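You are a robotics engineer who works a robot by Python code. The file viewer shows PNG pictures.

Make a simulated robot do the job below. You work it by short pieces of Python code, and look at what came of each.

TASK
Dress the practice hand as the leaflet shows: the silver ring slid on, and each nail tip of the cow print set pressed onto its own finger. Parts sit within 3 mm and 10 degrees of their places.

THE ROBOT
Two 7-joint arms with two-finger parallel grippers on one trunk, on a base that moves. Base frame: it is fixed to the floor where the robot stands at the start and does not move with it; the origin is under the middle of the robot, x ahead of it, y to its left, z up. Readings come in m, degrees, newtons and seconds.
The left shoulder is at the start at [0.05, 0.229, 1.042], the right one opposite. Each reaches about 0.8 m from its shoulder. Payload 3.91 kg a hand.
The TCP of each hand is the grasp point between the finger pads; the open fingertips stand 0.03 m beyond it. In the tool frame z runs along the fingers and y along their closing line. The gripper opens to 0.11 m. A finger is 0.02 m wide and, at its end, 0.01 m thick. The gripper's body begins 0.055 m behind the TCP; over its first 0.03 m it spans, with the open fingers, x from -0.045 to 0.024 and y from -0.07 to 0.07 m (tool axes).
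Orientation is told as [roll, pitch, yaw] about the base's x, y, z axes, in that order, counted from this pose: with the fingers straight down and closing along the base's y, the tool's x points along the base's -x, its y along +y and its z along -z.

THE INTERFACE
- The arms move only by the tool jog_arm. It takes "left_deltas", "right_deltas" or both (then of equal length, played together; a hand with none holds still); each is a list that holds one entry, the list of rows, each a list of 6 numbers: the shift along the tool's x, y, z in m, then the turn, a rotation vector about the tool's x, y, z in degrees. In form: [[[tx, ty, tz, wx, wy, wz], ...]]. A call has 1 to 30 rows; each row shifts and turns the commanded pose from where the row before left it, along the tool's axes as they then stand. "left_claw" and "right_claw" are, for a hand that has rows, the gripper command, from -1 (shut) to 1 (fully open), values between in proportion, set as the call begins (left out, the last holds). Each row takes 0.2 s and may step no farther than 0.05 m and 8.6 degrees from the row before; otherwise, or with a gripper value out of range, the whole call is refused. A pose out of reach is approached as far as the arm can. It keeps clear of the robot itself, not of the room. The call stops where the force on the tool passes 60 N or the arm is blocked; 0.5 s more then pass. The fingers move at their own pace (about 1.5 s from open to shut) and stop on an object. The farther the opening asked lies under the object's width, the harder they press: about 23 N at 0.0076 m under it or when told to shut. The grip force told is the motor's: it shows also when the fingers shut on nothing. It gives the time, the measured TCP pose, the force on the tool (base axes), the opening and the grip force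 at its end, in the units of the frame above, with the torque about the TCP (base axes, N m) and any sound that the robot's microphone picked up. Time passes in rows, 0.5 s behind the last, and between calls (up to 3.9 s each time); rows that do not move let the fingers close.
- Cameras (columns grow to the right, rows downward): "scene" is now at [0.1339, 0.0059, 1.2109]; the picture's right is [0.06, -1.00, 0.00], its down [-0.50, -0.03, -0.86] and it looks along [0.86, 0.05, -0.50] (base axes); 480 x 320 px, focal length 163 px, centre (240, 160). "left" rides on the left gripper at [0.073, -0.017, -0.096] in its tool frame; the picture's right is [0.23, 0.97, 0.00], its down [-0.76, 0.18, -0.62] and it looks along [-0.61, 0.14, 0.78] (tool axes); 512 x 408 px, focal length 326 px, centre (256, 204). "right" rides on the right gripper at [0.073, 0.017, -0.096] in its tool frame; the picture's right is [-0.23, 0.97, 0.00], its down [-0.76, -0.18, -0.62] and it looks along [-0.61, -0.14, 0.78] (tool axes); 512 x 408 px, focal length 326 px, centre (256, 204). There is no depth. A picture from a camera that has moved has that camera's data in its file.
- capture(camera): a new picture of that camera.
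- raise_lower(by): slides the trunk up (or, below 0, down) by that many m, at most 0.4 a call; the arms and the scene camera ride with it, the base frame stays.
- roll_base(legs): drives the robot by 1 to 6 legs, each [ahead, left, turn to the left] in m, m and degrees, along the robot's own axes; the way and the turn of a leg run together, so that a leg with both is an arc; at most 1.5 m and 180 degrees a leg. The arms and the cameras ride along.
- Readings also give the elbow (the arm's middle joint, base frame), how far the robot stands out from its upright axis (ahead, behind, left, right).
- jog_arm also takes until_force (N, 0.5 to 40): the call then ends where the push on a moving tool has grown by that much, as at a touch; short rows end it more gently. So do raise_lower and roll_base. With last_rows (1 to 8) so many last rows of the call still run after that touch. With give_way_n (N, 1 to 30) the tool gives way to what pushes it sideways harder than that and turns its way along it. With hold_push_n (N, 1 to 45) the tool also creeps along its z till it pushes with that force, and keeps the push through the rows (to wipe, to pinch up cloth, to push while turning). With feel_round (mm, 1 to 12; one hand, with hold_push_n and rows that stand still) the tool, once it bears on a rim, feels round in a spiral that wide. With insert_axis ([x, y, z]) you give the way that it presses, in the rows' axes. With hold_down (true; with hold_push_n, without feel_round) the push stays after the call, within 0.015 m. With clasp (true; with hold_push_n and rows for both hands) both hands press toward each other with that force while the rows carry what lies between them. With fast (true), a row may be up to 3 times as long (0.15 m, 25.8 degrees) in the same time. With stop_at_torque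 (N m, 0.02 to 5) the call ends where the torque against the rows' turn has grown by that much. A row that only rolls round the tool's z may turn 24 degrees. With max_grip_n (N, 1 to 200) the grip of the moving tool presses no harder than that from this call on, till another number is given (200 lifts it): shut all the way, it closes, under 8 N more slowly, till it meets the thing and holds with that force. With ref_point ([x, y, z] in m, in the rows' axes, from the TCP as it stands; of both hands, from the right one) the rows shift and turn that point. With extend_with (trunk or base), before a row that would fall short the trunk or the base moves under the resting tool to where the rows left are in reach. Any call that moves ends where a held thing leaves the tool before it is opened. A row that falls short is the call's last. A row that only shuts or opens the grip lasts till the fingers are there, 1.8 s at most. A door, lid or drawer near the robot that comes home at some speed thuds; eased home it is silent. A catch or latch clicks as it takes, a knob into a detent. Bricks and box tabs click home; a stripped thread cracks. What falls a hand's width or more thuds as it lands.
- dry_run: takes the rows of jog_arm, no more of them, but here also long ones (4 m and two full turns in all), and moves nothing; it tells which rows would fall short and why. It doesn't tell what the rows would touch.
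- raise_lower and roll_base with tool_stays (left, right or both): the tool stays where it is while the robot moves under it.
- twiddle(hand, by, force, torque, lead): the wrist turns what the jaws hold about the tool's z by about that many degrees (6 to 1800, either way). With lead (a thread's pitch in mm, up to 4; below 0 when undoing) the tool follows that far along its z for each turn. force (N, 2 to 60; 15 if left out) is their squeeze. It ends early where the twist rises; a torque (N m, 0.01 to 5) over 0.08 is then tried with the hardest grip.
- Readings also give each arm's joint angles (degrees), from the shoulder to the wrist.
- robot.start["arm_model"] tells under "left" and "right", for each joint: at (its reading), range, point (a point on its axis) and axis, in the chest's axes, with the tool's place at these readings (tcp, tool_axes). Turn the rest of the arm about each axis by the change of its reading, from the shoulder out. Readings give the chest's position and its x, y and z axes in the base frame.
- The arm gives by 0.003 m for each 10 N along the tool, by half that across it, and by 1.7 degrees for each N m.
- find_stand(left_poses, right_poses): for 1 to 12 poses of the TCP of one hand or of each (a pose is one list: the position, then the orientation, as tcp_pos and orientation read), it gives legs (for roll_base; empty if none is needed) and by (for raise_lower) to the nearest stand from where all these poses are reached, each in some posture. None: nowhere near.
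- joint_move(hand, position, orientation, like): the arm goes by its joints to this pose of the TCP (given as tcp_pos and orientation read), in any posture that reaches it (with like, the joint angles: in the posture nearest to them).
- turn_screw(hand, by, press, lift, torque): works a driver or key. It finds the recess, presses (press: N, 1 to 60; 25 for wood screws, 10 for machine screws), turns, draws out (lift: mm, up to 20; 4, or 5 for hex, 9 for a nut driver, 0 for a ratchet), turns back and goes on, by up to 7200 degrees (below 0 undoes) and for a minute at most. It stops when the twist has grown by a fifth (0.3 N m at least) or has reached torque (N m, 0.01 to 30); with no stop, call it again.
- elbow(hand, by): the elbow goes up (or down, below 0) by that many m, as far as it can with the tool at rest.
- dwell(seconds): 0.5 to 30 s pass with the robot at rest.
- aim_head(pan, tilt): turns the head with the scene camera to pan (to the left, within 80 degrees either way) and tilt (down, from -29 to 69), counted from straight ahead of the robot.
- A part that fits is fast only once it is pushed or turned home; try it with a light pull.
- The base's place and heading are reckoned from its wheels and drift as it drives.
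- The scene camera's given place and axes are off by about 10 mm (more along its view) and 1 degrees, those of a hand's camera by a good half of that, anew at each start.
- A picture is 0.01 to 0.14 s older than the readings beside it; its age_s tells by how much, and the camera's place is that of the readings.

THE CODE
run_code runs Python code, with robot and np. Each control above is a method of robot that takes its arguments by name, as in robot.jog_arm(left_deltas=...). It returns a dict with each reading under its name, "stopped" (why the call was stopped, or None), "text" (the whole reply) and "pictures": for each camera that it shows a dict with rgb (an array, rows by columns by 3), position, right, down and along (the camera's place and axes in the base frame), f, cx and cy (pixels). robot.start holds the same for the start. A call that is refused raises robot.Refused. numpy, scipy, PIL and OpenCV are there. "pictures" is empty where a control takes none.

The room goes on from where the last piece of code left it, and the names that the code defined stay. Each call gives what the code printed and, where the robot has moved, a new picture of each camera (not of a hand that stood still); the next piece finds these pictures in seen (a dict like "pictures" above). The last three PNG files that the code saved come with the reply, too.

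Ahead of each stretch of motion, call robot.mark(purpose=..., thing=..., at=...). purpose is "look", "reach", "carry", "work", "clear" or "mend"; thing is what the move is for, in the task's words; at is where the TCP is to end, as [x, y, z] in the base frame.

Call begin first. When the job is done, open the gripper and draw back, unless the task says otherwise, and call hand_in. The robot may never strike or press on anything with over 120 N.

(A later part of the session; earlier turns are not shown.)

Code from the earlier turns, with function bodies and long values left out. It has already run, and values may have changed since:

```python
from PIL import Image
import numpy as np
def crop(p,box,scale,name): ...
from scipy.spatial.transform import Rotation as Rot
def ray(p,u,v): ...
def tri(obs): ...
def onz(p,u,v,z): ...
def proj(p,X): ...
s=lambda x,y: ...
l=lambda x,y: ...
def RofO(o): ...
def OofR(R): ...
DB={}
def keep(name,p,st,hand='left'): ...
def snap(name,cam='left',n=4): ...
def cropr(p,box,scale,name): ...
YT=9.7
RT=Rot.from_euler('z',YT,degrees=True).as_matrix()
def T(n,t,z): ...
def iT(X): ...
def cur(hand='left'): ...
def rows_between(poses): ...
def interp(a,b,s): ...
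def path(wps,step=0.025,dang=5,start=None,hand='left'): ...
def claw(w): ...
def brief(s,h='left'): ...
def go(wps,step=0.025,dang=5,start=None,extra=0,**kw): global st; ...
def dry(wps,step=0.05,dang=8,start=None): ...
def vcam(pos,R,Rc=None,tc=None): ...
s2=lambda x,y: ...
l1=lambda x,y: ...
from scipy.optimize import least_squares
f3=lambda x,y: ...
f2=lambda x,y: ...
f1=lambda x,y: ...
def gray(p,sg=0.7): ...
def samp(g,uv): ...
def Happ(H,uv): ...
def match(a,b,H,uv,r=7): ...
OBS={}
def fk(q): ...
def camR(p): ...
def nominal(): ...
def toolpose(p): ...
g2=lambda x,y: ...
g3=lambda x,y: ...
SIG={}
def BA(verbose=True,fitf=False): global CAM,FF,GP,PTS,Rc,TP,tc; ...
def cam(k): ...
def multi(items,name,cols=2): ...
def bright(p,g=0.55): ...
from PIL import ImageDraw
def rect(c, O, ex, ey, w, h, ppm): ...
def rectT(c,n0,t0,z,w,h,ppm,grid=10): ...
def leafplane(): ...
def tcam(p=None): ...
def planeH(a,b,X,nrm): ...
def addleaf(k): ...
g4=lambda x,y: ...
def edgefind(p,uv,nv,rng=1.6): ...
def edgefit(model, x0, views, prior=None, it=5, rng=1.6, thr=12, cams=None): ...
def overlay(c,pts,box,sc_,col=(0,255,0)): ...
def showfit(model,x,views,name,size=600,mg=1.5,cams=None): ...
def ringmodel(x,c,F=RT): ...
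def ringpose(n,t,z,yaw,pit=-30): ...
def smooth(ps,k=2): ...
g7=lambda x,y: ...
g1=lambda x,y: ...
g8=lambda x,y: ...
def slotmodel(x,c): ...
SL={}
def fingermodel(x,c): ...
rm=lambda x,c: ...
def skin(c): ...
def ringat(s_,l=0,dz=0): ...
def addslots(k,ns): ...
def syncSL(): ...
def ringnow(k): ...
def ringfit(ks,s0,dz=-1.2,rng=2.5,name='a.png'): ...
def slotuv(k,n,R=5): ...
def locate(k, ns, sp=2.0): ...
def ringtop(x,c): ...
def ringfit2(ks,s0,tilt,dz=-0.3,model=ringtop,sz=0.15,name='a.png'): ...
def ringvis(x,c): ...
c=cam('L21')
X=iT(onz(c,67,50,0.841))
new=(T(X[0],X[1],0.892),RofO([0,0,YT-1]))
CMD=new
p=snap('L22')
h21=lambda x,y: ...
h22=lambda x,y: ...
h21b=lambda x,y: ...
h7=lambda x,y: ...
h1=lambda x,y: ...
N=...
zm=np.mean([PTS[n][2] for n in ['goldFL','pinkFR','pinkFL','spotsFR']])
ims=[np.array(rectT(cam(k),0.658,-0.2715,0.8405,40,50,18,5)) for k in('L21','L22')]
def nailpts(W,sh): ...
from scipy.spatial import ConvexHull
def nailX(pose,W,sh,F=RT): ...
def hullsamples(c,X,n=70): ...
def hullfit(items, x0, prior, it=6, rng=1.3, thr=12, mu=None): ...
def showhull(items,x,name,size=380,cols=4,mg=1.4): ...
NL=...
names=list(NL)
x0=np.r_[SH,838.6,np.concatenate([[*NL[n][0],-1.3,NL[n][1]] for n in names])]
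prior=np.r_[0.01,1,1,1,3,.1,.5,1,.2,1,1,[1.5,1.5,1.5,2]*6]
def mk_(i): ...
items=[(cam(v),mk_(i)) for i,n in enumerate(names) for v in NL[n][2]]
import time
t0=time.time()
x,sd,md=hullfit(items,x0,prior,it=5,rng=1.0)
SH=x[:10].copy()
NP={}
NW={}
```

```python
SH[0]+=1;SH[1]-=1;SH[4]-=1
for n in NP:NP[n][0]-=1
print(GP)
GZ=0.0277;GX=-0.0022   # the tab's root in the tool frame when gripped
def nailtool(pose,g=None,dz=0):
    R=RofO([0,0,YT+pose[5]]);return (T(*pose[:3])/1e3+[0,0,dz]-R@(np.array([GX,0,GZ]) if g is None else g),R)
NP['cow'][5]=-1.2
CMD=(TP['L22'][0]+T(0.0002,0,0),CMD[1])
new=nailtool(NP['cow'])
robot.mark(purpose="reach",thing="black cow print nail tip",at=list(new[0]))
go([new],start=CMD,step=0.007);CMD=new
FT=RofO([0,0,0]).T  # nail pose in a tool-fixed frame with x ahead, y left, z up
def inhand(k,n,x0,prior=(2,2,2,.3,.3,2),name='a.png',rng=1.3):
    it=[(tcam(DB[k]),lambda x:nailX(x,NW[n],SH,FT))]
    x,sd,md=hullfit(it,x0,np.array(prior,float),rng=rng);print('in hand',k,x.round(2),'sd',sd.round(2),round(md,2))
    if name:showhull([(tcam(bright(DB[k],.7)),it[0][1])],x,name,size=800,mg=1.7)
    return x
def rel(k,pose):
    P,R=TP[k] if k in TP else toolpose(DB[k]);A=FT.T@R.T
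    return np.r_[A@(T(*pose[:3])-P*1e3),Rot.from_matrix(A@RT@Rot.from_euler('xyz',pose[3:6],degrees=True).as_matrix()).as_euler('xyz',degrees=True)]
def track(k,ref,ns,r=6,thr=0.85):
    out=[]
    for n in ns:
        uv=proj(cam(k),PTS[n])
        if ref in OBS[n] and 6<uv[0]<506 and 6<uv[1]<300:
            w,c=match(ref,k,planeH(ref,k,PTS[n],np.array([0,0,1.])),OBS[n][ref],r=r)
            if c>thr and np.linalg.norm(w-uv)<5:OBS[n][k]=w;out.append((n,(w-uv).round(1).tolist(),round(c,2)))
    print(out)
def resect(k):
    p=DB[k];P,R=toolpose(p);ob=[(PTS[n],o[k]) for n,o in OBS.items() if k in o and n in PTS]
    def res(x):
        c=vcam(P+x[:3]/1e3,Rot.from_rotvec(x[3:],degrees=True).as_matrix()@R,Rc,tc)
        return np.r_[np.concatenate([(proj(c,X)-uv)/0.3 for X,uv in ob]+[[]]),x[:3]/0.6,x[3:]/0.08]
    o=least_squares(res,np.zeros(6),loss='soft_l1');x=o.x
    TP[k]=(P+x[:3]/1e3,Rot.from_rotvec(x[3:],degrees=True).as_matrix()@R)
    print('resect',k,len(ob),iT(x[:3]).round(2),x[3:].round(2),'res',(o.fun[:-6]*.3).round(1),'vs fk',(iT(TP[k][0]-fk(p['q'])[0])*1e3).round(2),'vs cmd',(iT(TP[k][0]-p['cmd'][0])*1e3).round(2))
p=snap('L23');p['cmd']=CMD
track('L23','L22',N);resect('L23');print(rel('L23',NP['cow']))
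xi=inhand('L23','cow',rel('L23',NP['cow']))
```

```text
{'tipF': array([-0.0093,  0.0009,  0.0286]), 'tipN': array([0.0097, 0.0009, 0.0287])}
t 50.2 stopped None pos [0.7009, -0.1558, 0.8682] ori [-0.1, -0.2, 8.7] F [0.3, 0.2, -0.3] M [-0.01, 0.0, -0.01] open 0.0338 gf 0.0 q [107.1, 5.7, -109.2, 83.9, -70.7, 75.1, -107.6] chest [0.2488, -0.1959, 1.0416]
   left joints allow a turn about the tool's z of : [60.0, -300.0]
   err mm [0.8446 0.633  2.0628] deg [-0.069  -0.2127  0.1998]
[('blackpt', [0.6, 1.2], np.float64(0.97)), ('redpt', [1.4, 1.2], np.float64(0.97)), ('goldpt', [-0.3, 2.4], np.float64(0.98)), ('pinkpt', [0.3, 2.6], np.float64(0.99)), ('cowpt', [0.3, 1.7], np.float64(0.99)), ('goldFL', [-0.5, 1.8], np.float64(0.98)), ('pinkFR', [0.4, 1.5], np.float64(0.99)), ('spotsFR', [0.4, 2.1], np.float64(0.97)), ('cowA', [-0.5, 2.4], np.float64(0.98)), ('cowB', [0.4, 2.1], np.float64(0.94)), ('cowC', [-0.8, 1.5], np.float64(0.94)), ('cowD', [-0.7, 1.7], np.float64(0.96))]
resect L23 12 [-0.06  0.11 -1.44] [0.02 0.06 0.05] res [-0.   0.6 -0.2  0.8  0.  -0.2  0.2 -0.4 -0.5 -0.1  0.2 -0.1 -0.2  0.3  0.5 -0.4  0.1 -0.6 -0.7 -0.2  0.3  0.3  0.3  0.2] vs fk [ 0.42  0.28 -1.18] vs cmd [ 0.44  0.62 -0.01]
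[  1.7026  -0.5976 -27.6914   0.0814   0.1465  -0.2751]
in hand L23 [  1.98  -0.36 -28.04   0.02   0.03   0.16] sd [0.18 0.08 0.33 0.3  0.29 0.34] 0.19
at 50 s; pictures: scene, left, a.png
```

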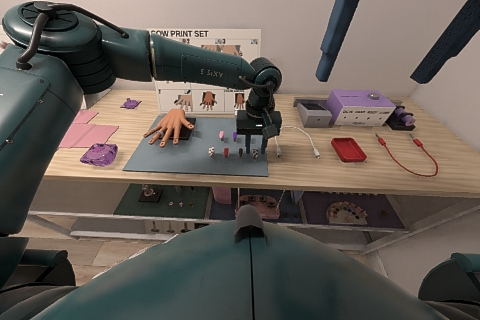

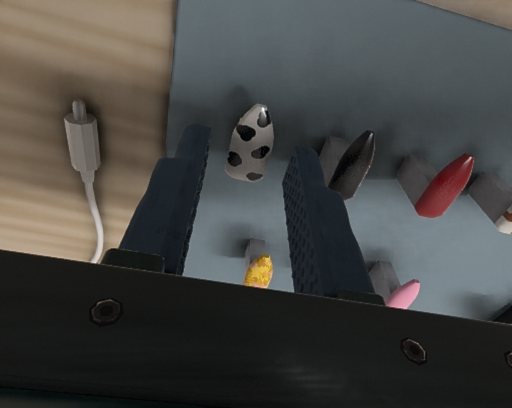

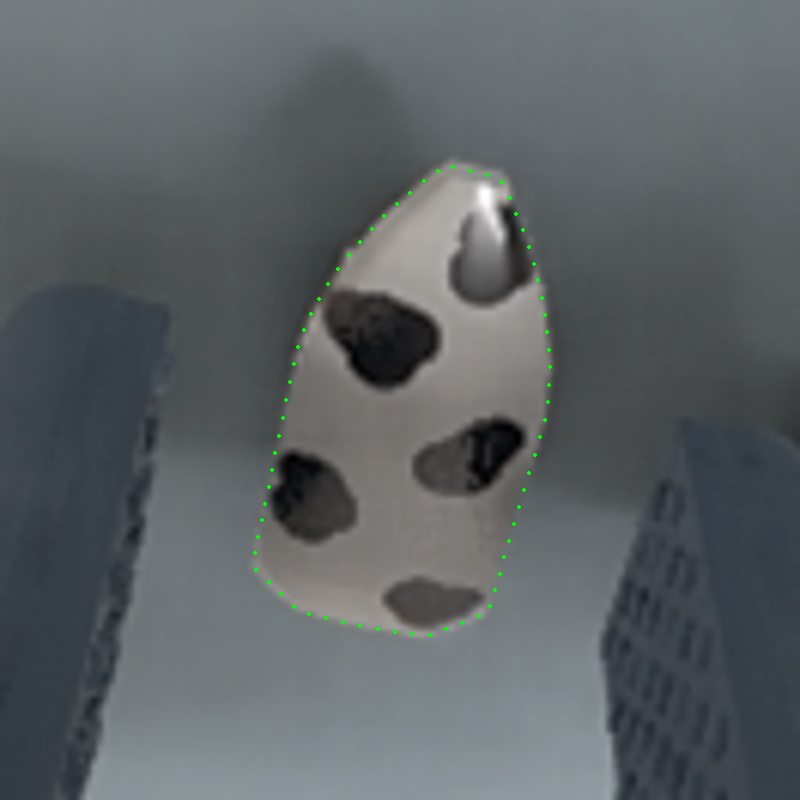

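```python
st=robot.jog_arm(left_deltas=[[[0,-0.0004,0,0,0,0]]+[[0]*6]*4],left_claw=-1,max_grip_n=16);brief(st)
CMD=(TP['L23'][0]+CMD[1]@np.array([0,-0.0004,0]),CMD[1])
p=snap('L24');p['cmd']=CMD
xi=inhand('L24','cow',xi,prior=(1,1,.5,1,1,2),name='b.png')
if 0.0145<st['left_opening']<0.0195:
    new=(CMD[0]+[0,0,0.012],CMD[1]);new2=(CMD[0]+[0,0,0.045],CMD[1])
    robot.mark(purpose="carry",thing="black cow print nail tip",at=list(new2[0]))
    go([new+(0.003,),new2+(0.011,)],start=CMD);CMD=new2
    p=snap('L25');p['cmd']=CMD
    xi=inhand('L25','cow',xi,prior=(1,1,.5,1,1,2))
```

```text
t 51.9 stopped None pos [0.7009, -0.1561, 0.8681] ori [-0.2, -0.2, 8.9] F [0.1, -1.1, -0.1] M [-0.02, 0.0, -0.01] open 0.0163 gf 12.6 q [107.1, 5.6, -109.2, 83.9, -70.7, 75.1, -107.5] chest [0.2488, -0.1959, 1.0416]
   left_mean force : [0.07, -0.5, 0.09]
   right_mean force : [-0.29, -0.09, 0.06]
   left joints allow a turn about the tool's z of : [60.0, -300.0]
in hand L24 [  2.08   0.12 -27.9   -0.16  -0.8    0.55] sd [0.2  0.13 0.35 0.89 0.71 0.48] 0.22
t 54.2 stopped None pos [0.7014, -0.1562, 0.9114] ori [-0.1, -0.2, 8.9] F [0.5, 0.2, 0.1] M [-0.01, -0.03, -0.01] open 0.0163 gf 13.4 q [110.6, 6.2, -105.8, 82.7, -67.7, 79.9, -108.7] chest [0.2488, -0.1959, 1.0416]
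   left joints allow a turn about the tool's z of : [60.0, -310.0]
   err mm [ 0.9594 -0.0558  0.2767] deg [-0.0686 -0.2128  0.3998]
in hand L25 [  1.84   0.36 -27.84  -0.33  -0.78   2.22] sd [0.22 0.12 0.36 0.94 0.67 0.49] 0.24
at 54 s; pictures: scene, left, b.png, a.png
```

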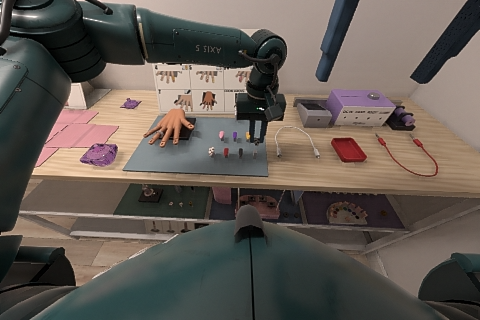

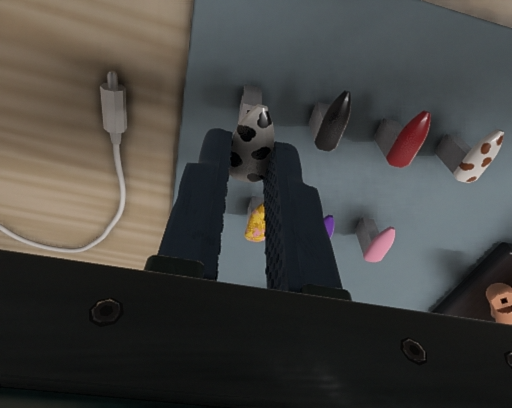

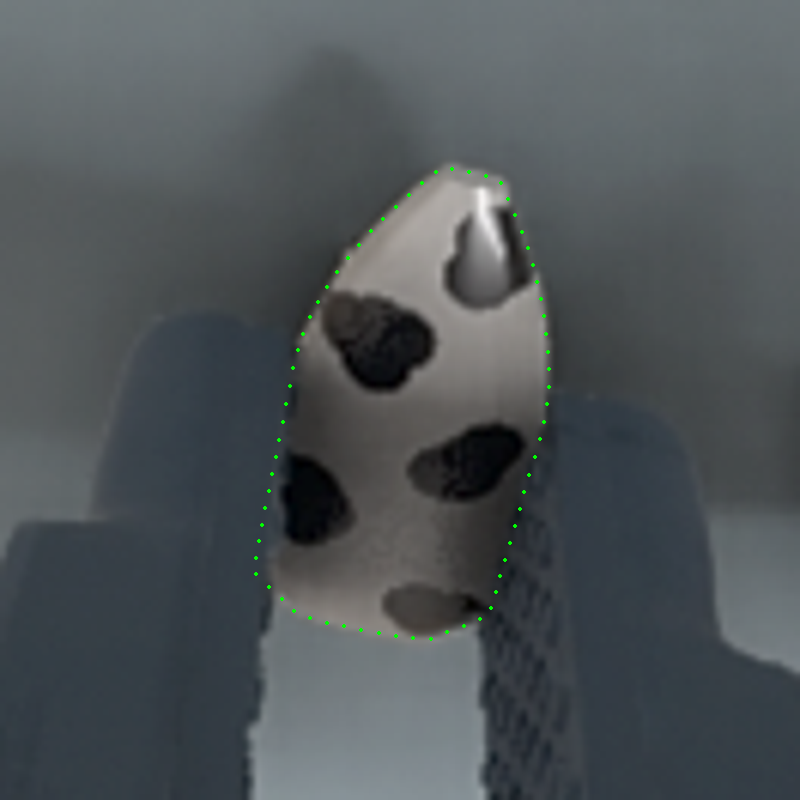

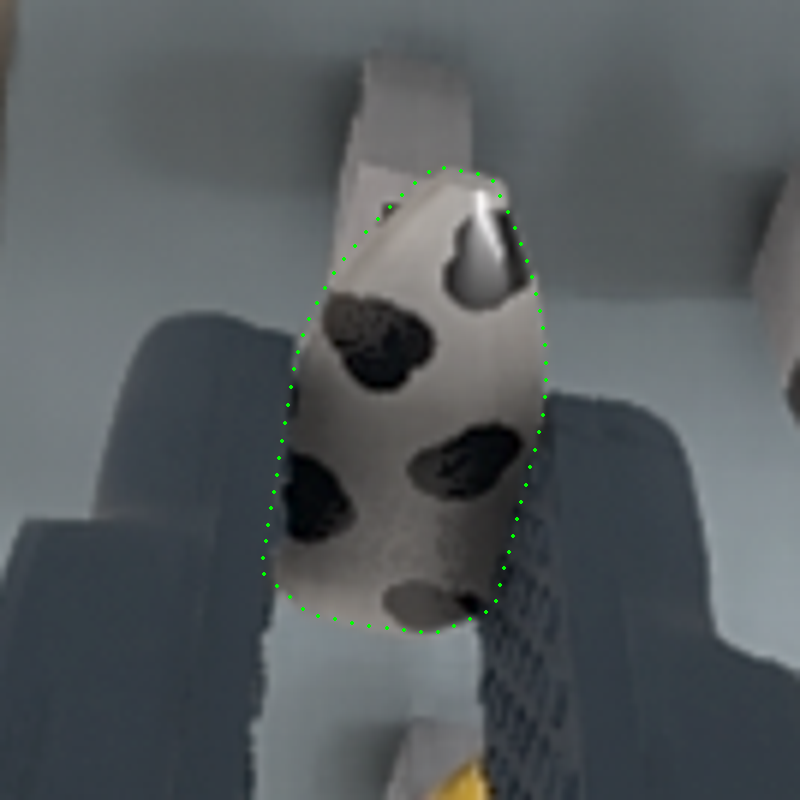

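```python
GC={'cow':np.array([2.05,0,-27.9,0,0,0])}
for k,ns in [('L18',['ringf','mid','idx']),('L19',['ringf','mid','idx','pinky']),('L20',list(SL))]:
    for n in ns:
        uv,d,q=slotuv(k,n);OBS.setdefault(n+'2',{})[k]=uv;SIG[n+'2']=0.2
for n in ['thumb','idx']:
    uv,d,q=slotuv('L21',n,8);print(n,d,q);OBS[n+'2']['L21']=uv
for k in ['L18','L19','L20']:TP.pop(k,None)
addleaf('L18');addleaf('L19')
track('L25','L22',[n for n in N if n[:3]!='cow'])
for n in ['cowA','cowB','cowC','cowD']:OBS[n].pop('L23',None)
BA(False)
for n in SL:print(n,(iT(PTS[n])*1e3).round(2),(iT(PTS[n+'2'])*1e3).round(2),(iT(PTS[n+'2']-PTS[n])*1e3).round(2),[float(np.abs(proj(cam(v),PTS[n+'2'])-uv).max().round(1)) for v,uv in OBS[n+'2'].items()])
rectT(cam('L25'),0.666,-0.272,0.8384,24,24,35,2).save('a.png')
```

```text
thumb [ 2.8311 -2.1176] 82.28475174452646
idx [ 4.4109 -2.4649] 84.30438746621002
[('lf7', [-0.2, -0.5]), ('lf8', [-0.2, -0.4]), ('lf9', [-0.2, -0.4]), ('lf10', [-0.1, -0.2]), ('lf11', [-0.2, -0.3]), ('lf20', [-0.7, -0.1])]
[('lf7', [0.5, -0.2]), ('lf8', [0.5, -0.1]), ('lf9', [0.5, -0.2]), ('lf10', [0.5, -0.2]), ('lf11', [0.4, -0.1]), ('lf14', [0.5, 0.0])]
[('blackpt', [-0.7, 0.2], np.float64(0.95)), ('redpt', [-1.1, 0.2], np.float64(0.96)), ('pinkpt', [-0.3, -0.2], np.float64(0.99)), ('pinkFR', [0.3, -0.7], np.float64(0.99)), ('spotsFR', [-0.3, -0.1], np.float64(0.99)), ('spotsRR', [-0.2, -1.8], np.float64(0.99)), ('spC', [-1.0, -0.9], np.float64(1.0)), ('spD', [-0.6, -0.3], np.float64(1.0))]
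mount [ 0.03  0.24 -0.15 -2.9   3.87  2.83 -0.  ] sd [0.07 0.1  0.06 0.54 0.21 0.77 0.01] rms px 0.156 cost 72.9
pinky [714.26  77.95 856.93] [712.15  79.4  857.33] [-2.11  1.45  0.4 ] [0.1, 0.1]
ringf [683.54  48.12 857.15] [681.51  49.68 857.37] [-2.03  1.56  0.22] [0.0, 0.1, 0.1]
mid [672.61   9.97 857.1 ] [670.34  11.73 857.45] [-2.27  1.76  0.35] [0.1, 0.0, 0.1]
idx [685.55 -26.75 857.12] [683.24 -25.1  857.27] [-2.31  1.65  0.16] [0.0, 0.0, 0.1, 0.1]
thumb [761.78 -57.82 856.94] [759.38 -56.46 856.93] [-2.4   1.36 -0.01] [0.1, 0.1]
at 54 s; pictures: a.png
```

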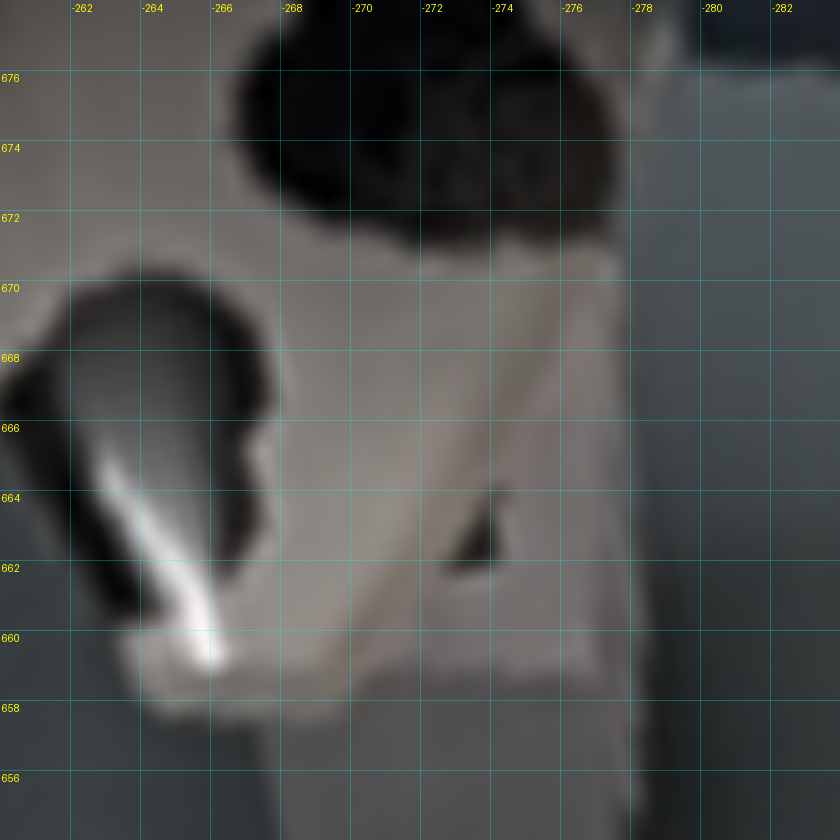

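```python
sh=np.mean([iT(PTS[n+'2']-PTS[n]) for n in SL],0)*1e3
for n in SL:SL[n][:3]=iT(PTS[n])*1e3+sh;SL[n][2]=857.15;SL[n][3]-=0.1
HOFF=np.zeros(3)
def placepose(f,n,s_=0,l=0,dz=0):
    x=SL[f];a=np.radians(x[3]);g=GC[n]
    An=RT@Rot.from_euler('z',x[3],degrees=True).as_matrix()
    R=An@(FT@Rot.from_euler('xyz',g[3:],degrees=True).as_matrix()).T
    return ((T(*x[:3])+An@np.array([s_,l,dz])-R@FT@g[:3])/1e3,R)
def nailnow(k,f,n,g=None):
    P,R=TP[k];x=SL[f];g=GC[n] if g is None else g;An=RT@Rot.from_euler('z',x[3],degrees=True).as_matrix()
    d=An.T@(P*1e3+R@FT@g[:3]-T(*x[:3]));e=Rot.from_matrix(An.T@R@FT@Rot.from_euler('xyz',g[3:],degrees=True).as_matrix()).as_euler('xyz',degrees=True)
    print('nail vs slot (s,l,dz)',d.round(2),'deg',e.round(2));return d
def locate(k,ns,sp=0.8):
    p=DB[k];P,R=toolpose(p);TP[k]=(P,R);ob=[];used=[]
    for n in ns:
        u0=proj(cam(k),T(*SL[n][:3])/1e3)
        if not(10<u0[0]<502 and 10<u0[1]<300):continue
        uv,d,q=slotuv(k,n,6)
        if q>12:ob.append((T(*SL[n][:3])/1e3,uv));used.append((n,round(q)))
    def res(x):
        c=vcam(P+x[:3]/1e3,Rot.from_rotvec(x[3:],degrees=True).as_matrix()@R,Rc,tc)
        return np.r_[np.concatenate([(proj(c,X)-uv)/0.2 for X,uv in ob]+[[]]),x[:3]/sp,x[3:]/[.08,.08,.12]]
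    o=least_squares(res,np.zeros(6),loss='soft_l1');x=o.x
    TP[k]=(P+x[:3]/1e3,Rot.from_rotvec(x[3:],degrees=True).as_matrix()@R);print('locate',k,used,iT(x[:3]).round(2),x[3:].round(2),(o.fun[:-6]*.2).round(1),'vs fk',(iT(TP[k][0]-fk(p['q'])[0])*1e3).round(2),'vs cmd',(iT(TP[k][0]-p['cmd'][0])*1e3).round(2))
def look(k):
    p=snap(k);p['cmd']=CMD;return p
def showslots(k,box=(0,0,512,300),sc_=3,name='a.png'):
    c=cam(k);c['rgb']=bright(c,.8)['rgb'];overlay(c,np.vstack([slotmodel(SL[n],c)[0] for n in SL]),box,sc_).save(name)
CMD=(TP['L25'][0],CMD[1])
new=placepose('thumb','cow',-31,0,19)
dry([new,placepose('thumb','cow')],start=CMD)
robot.mark(purpose="carry",thing="black cow print nail tip",at=list(new[0]))
go([new],start=CMD,step=0.022);CMD=new
look('L26');locate('L26',list(SL));nailnow('L26','thumb','cow');showslots('L26')
```

```text
every row is in reach
t 57.4 stopped None pos [0.7413, 0.0437, 0.9043] ori [-0.1, 0.2, 56.4] F [-0.3, 0.3, -0.1] M [0.01, 0.04, 0.0] open 0.0163 gf 13.7 q [113.3, 29.1, -116.2, 83.2, -67.6, 78.8, -85.5] chest [0.2488, -0.1959, 1.0415]
   left joints allow a turn about the tool's z of : [90.0, -270.0]
   err mm [ 1.3142 -1.2254  0.25  ] deg [-0.222   0.027  -0.1998]
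locate L26 [('ringf', 83), ('mid', 75), ('idx', 72), ('thumb', 68)] [-0.22  0.62 -0.62] [-0.   -0.02  0.22] [ 0.1 -0.  -0.  -0.  -0.1 -0.1  0.1  0.1] vs fk [ 0.81  0.48 -1.22] vs cmd [ 0.55 -0.6  -0.35]
nail vs slot (s,l,dz) [-31.15  -0.87  18.64] deg [-0.11  0.18 -0.01]
at 57 s; pictures: scene, left, a.png
```

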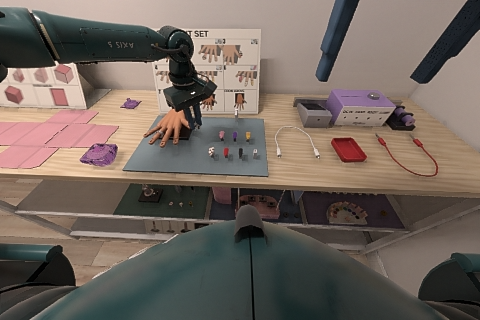

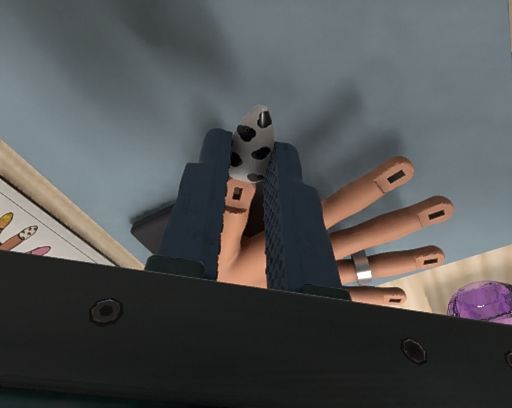

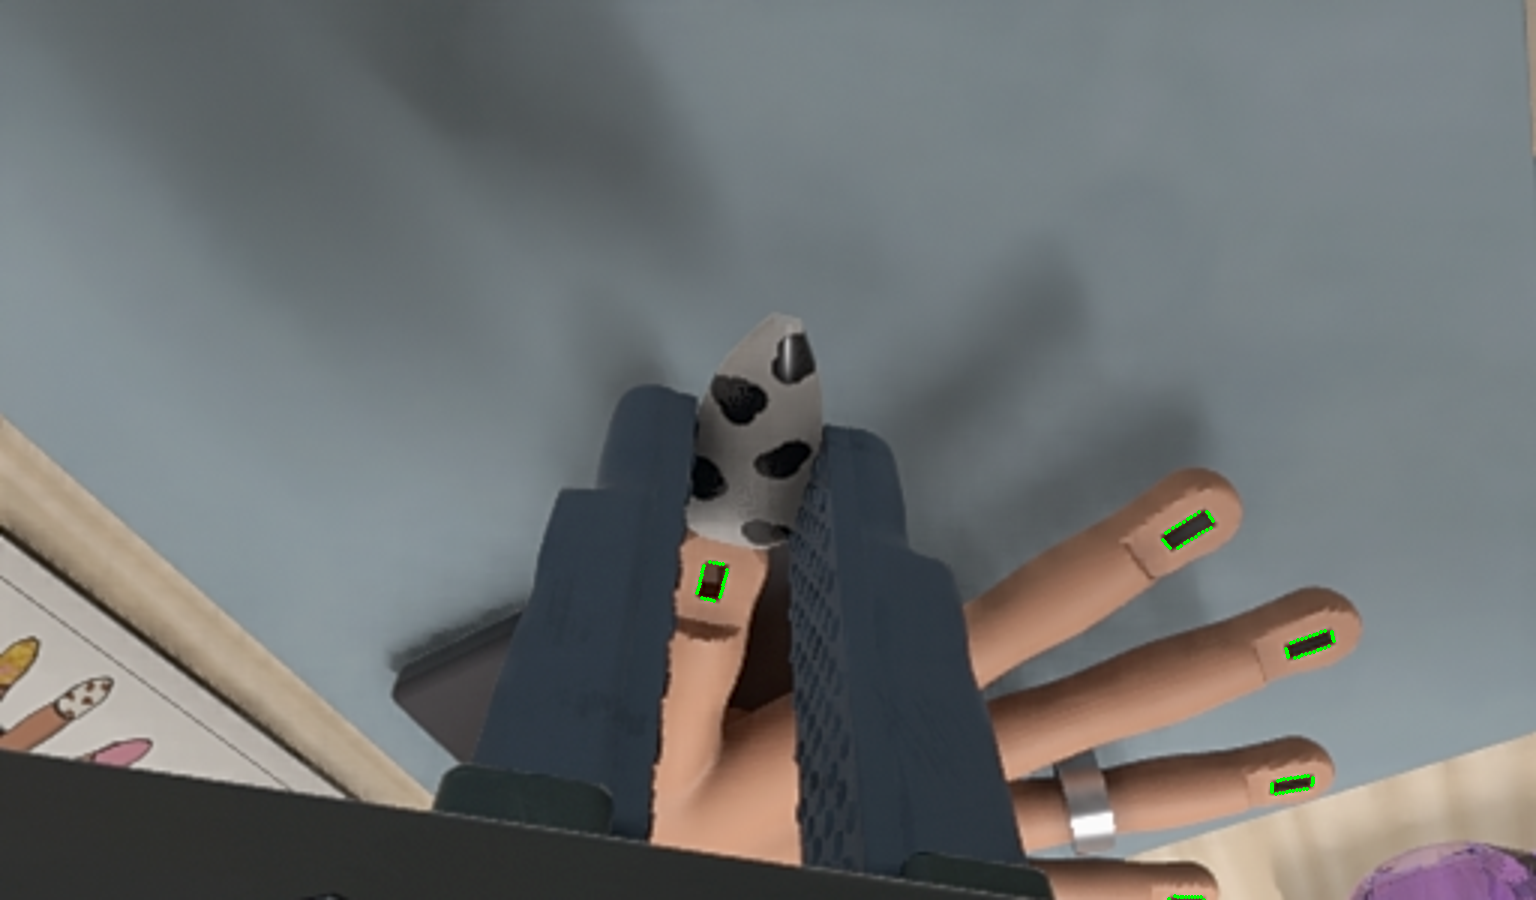

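```python
CMD=(TP['L26'][0],CMD[1])
new=placepose('thumb','cow',0,0,9)
robot.mark(purpose="carry",thing="black cow print nail tip",at=list(new[0]))
go([placepose('thumb','cow',-2,0,13)+(0.008,),new+(0.0025,)],start=CMD,max_grip_n=23);CMD=new
look('L27');locate('L27',['idx','mid','ringf','pinky']);nailnow('L27','thumb','cow');showslots('L27')
def fingerview(k,f,w=30,h=60,ppm=14,z=None):
    x=SL[f];An=RT@Rot.from_euler('z',x[3],degrees=True).as_matrix();O=T(*x[:3])/1e3+[0,0,(z or 0)/1e3]
    c=cam(k);c['rgb']=bright(c,.75)['rgb']
    im=Image.fromarray(rect(c,O,-An[:,1],-An[:,0],w,h,ppm));d=ImageDraw.Draw(im,'RGBA')
    for a in range(-15,16,5):d.line([(w/2+a)*ppm,0,(w/2+a)*ppm,h*ppm],fill=(0,255,255,130 if a==0 else 50))
    for a in range(-30,31,5):d.line([0,(h/2+a)*ppm,w*ppm,(h/2+a)*ppm],fill=(0,255,255,130 if a==0 else 50))
    return np.array(im)
Image.fromarray(np.hstack([fingerview(k,'thumb') for k in('L26','L21','L20')])).save('b.png')
Image.fromarray(np.hstack([fingerview('L20',f,w=26) for f in('pinky','ringf','mid','idx')])).save('c.png')
```

```text
t 59.0 stopped None pos [0.7565, 0.0699, 0.8936] ori [-0.1, 0.1, 56.6] F [-0.3, -1.1, 0.2] M [0.02, 0.02, -0.05] open 0.0162 gf 23.1 q [110.9, 29.6, -116.5, 78.0, -68.5, 79.0, -90.5] chest [0.2488, -0.1959, 1.0415]
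   left joints allow a turn about the tool's z of : [80.0, -270.0]
   err mm [-0.5507 -0.9057 -0.45  ] deg [-0.1385 -0.0284  0.0001]
locate L27 [('idx', 76), ('mid', 73), ('ringf', 86), ('pinky', 92)] [ 0.78  0.28 -0.11] [ 0.02 -0.01  0.19] [-0.1  0.  -0.1  0.1  0.3 -0.2  0.   0.1] vs fk [ 1.03  0.43 -0.01] vs cmd [ 0.23 -0.49 -0.53]
nail vs slot (s,l,dz) [-0.26 -0.58  8.47] deg [-0.18  0.11  0.21]
at 59 s; pictures: scene, left, a.png, b.png, c.png
```

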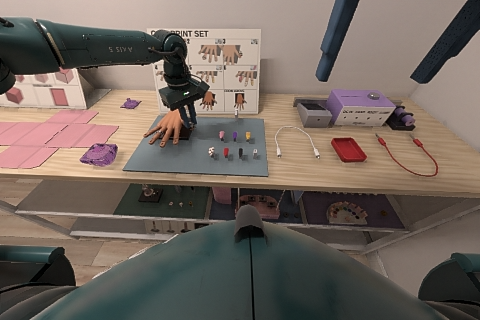

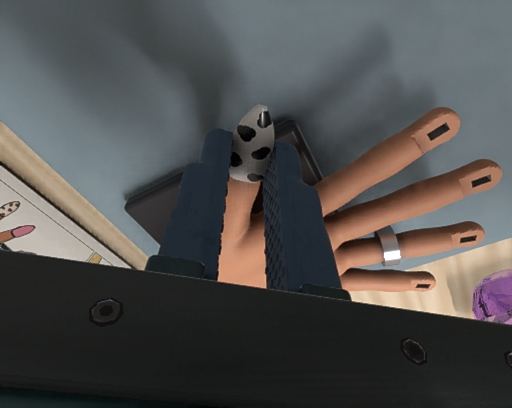

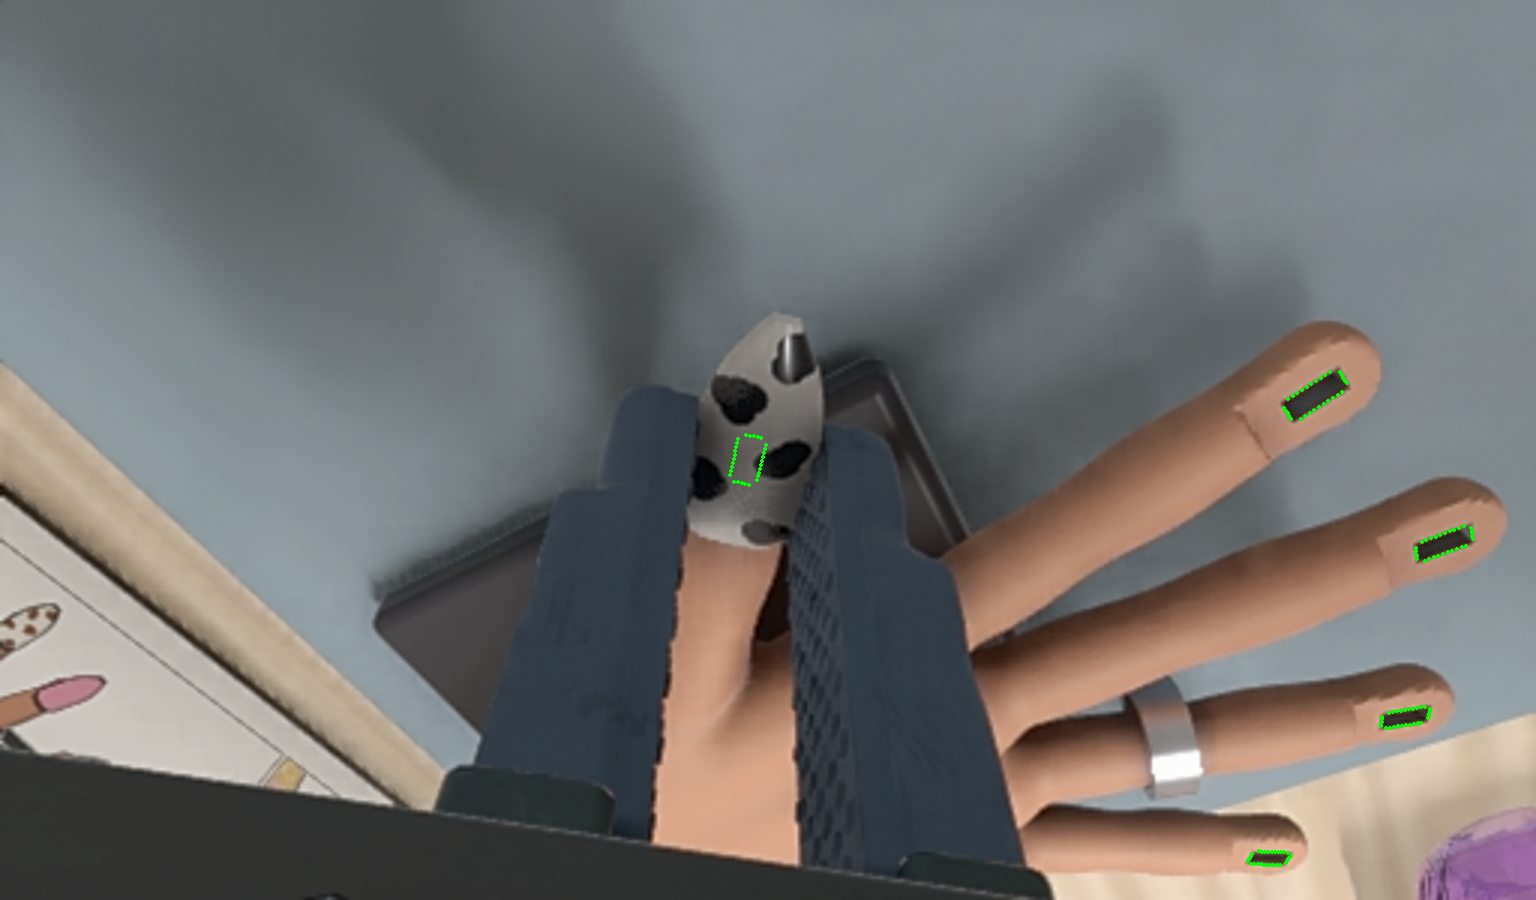

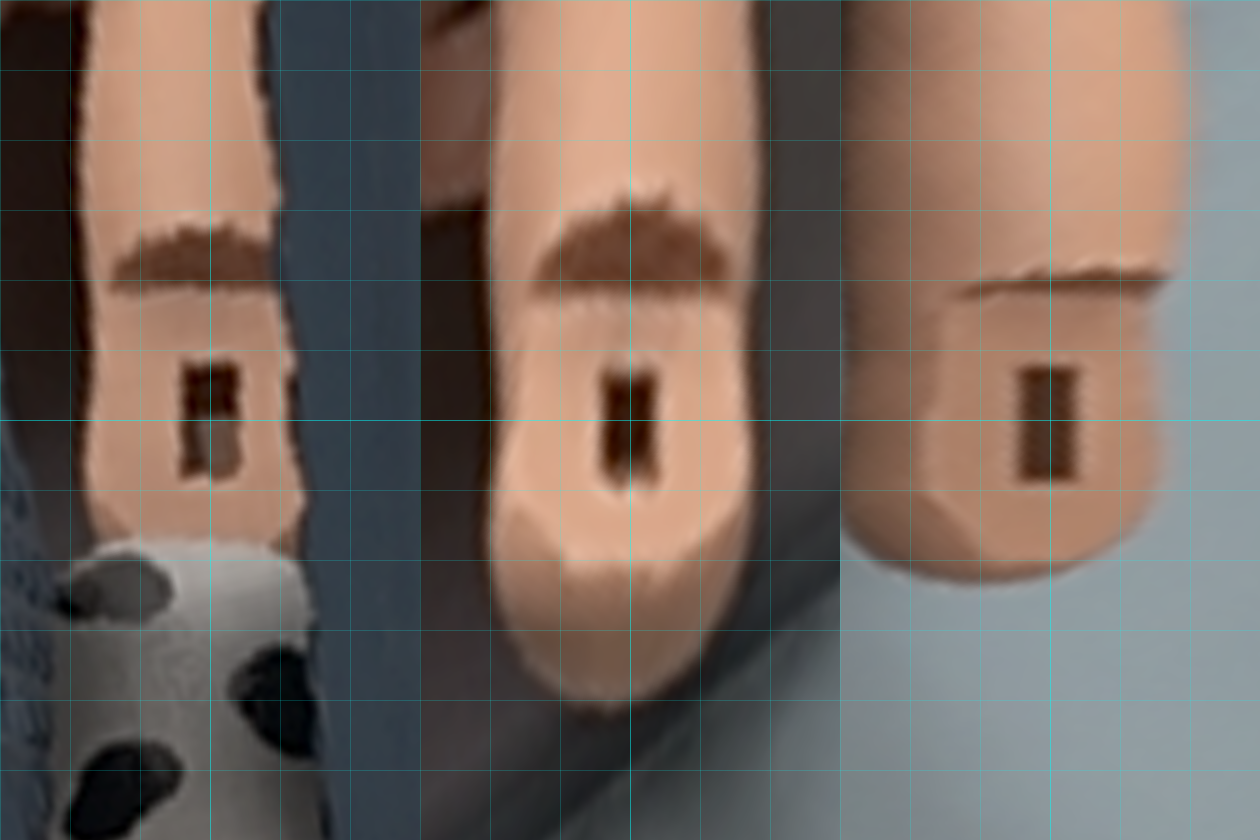

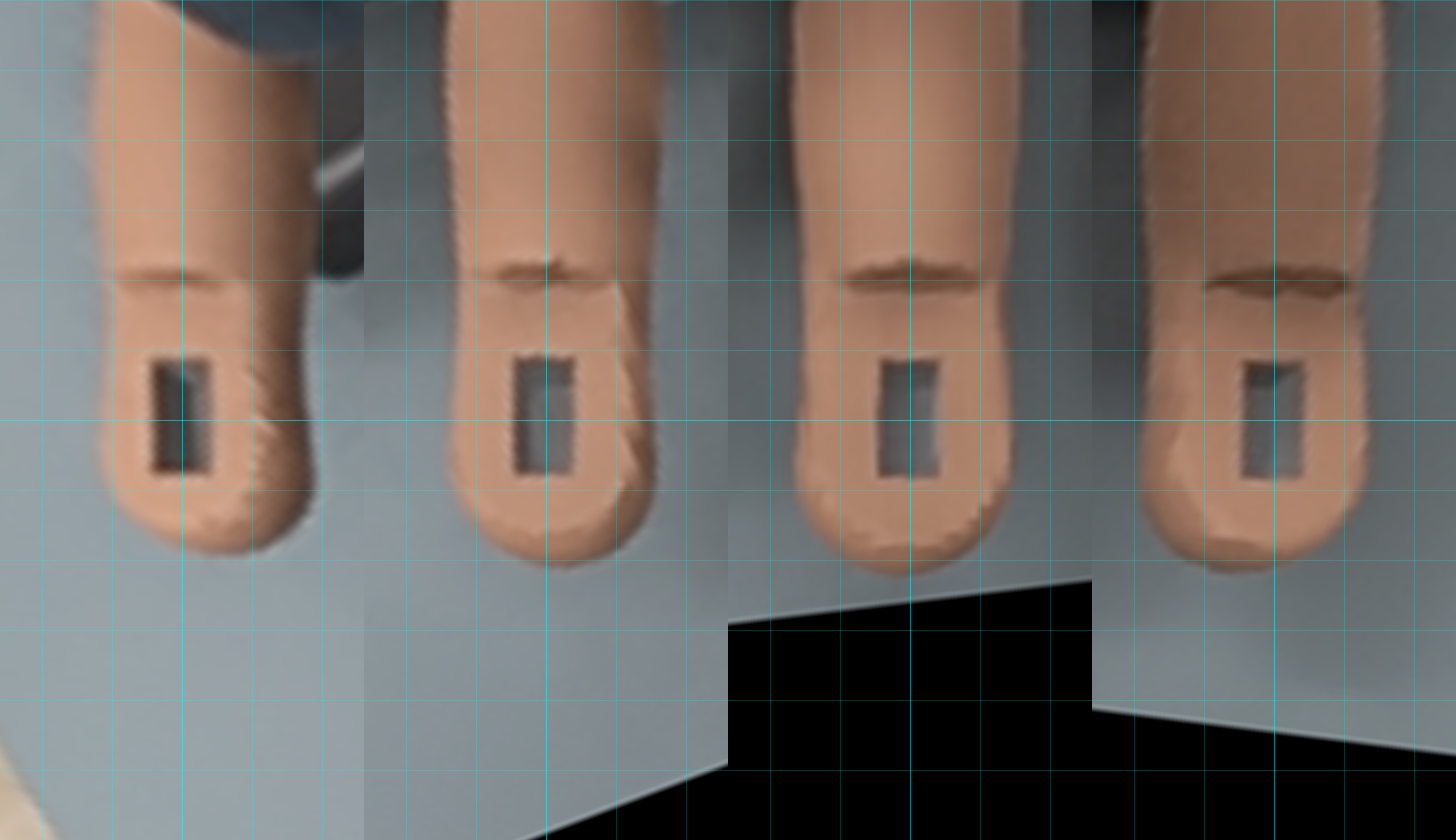

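```python
CMD=(TP['L27'][0],CMD[1])
new=placepose('thumb','cow',0,0,-0.5)
robot.mark(purpose="work",thing="black cow print nail tip",at=list(new[0]))
go([placepose('thumb','cow',0,0,7)+(0.001,),new+(0.0008,)],start=CMD,until_force=3,extra=2);CMD=new
print(st['text'][:200])
look('L28');locate('L28',['idx','mid','ringf','pinky']);nailnow('L28','thumb','cow')
def slip(k0,k1,name='a.png'):
    multi([(bright(DB[k],0.7),(205,92,300,200),8) for k in (k0,k1)],name)
slip('L27','L28')
```

```text
t 60.6 stopped stopped in row 6 (left hand): the force on the tool changed by as much as was asked; the commanded pose now lies on the row's line, as far along as the tool got pos [0.7572, 0.0708, 0.891] ori [-0.5, 0.2, 56.6] F [2.0, -1.0, -0.3] M [-0.09, -0.01, 0.0] open 0.0162 gf 23.0 q [110.8, 29.9, -116.5, 78.1, -68.6, 78.7, -90.5] chest [0.2489, -0.1961, 1.0414]
   left joints allow a turn about the tool's z of : [80.0, -270.0]
   stopped in row 6 (left hand) : the force on the tool changed by as much as was asked; the commanded pose now lies on the row's line, as far along as the tool got
   err mm [ 0.1493 -0.0057  6.45  ] deg [-0.4422 -0.3073  0.0009]
time: 60.6
left_tcp_pos: [0.7572, 0.0708, 0.891]
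left_orientation: [-0.5, 0.2, 56.6]
left_contact_force: [2.0, -1.0, -0.3]
left_ft_torque: [-0.09, -0.01, 0.0]
left_opening: 0.0162
left_gripper_force: 
locate L28 [('idx', 75), ('mid', 72), ('ringf', 79), ('pinky', 85)] [-0.11  0.43  0.26] [0.02 0.01 0.24] [-0.1 -0.  -0.1  0.1  0.2 -0.1  0.   0. ] vs fk [ 0.7  -0.33 -0.94] vs cmd [0.38 0.13 7.08]
nail vs slot (s,l,dz) [ 0.27 -0.37  6.57] deg [-0.41  0.18  0.25]
at 61 s; pictures: scene, a.png
```

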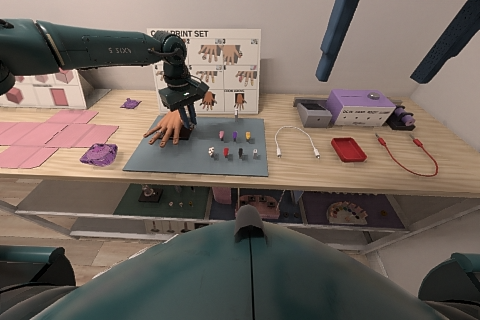

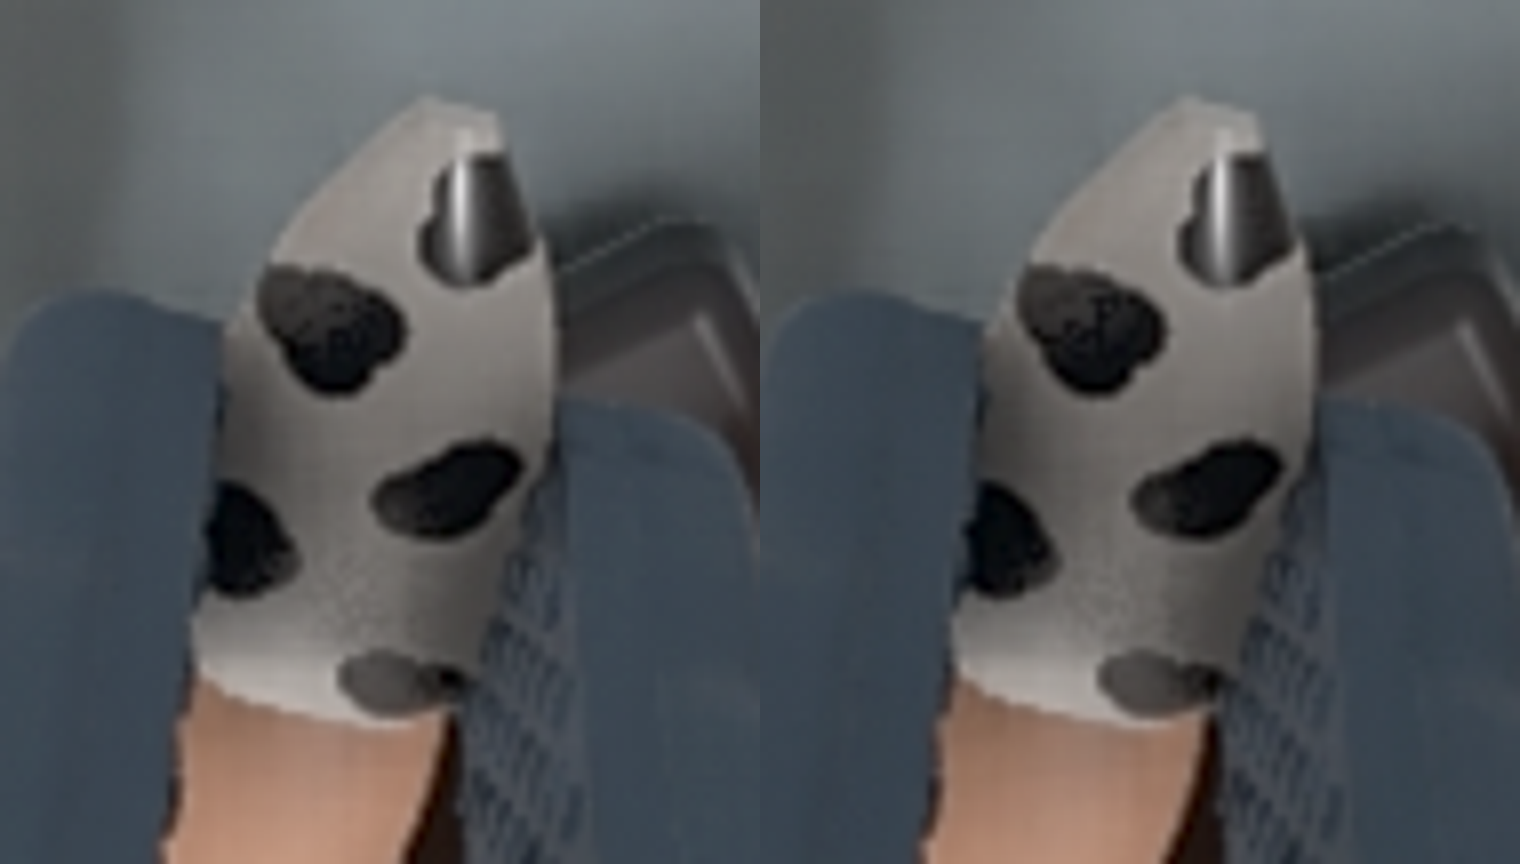

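```python
def Ff(f):
    An=RT@Rot.from_euler('z',SL[f][3],degrees=True).as_matrix();F=np.array(st.get('left_mean force',st['left_contact_force']));print('F (s,l,z)',(An.T@F).round(2));return An.T@F
st=robot.dwell(seconds=0.6);brief(st);Ff('thumb')
def nudge(ds,dl,dz,step=0.0008,extra=3,**kw):
    global st,CMD
    d=FT@np.array([ds,dl,dz])/1e3;n=max(1,int(np.ceil(np.linalg.norm(d)/step)))
    st=robot.jog_arm(left_deltas=[[list(d/n)+[0,0,0]]*n+[[0]*6]*extra],**kw);brief(st);CMD=(CMD[0]+CMD[1]@d,CMD[1])
CMD=(TP['L28'][0],CMD[1])
nudge(0,-0.3,-7,until_force=6);Ff('thumb')
look('L29');locate('L29',['idx','mid','ringf','pinky']);nailnow('L29','thumb','cow');slip('L27','L29')
```

```text
t 61.2 stopped None pos [0.757, 0.0709, 0.891] ori [-0.6, 0.1, 56.6] F [3.7, -1.7, -0.1] M [-0.03, -0.12, 0.01] open 0.0162 gf 23.0 q [110.8, 30.0, -116.5, 78.3, -68.7, 78.6, -90.5] chest [0.249, -0.196, 1.0414]
   left_mean force : [3.04, -1.95, 0.31]
   right_mean force : [0.15, 0.36, 0.16]
F (s,l,z) [ 0.05 -3.61  0.31]
t 63.8 stopped None pos [0.7563, 0.0703, 0.8883] ori [-0.6, 0.0, 56.6] F [2.5, -1.0, 6.0] M [-0.02, -0.13, -0.02] open 0.0162 gf 23.0 q [110.4, 30.0, -116.5, 78.6, -69.1, 78.0, -90.2] chest [0.2486, -0.1962, 1.0415]
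   left_mean force : [2.13, -1.17, 5.51]
   right_mean force : [-0.39, -0.32, 0.04]
   left joints allow a turn about the tool's z of : [80.0, -270.0]
F (s,l,z) [ 0.2  -2.42  5.51]
locate L29 [('idx', 77), ('mid', 71), ('ringf', 82), ('pinky', 91)] [ 0.4  -0.04 -0.16] [ 0.04 -0.01  0.3 ] [-0.  -0.  -0.2  0.1  0.2 -0.1  0.   0.1] vs fk [ 0.73  0.49 -0.58] vs cmd [-0.67 -0.24  2.99]
nail vs slot (s,l,dz) [-0.28 -0.43  2.57] deg [-0.58  0.02  0.28]
at 64 s; pictures: scene, left, a.png
```

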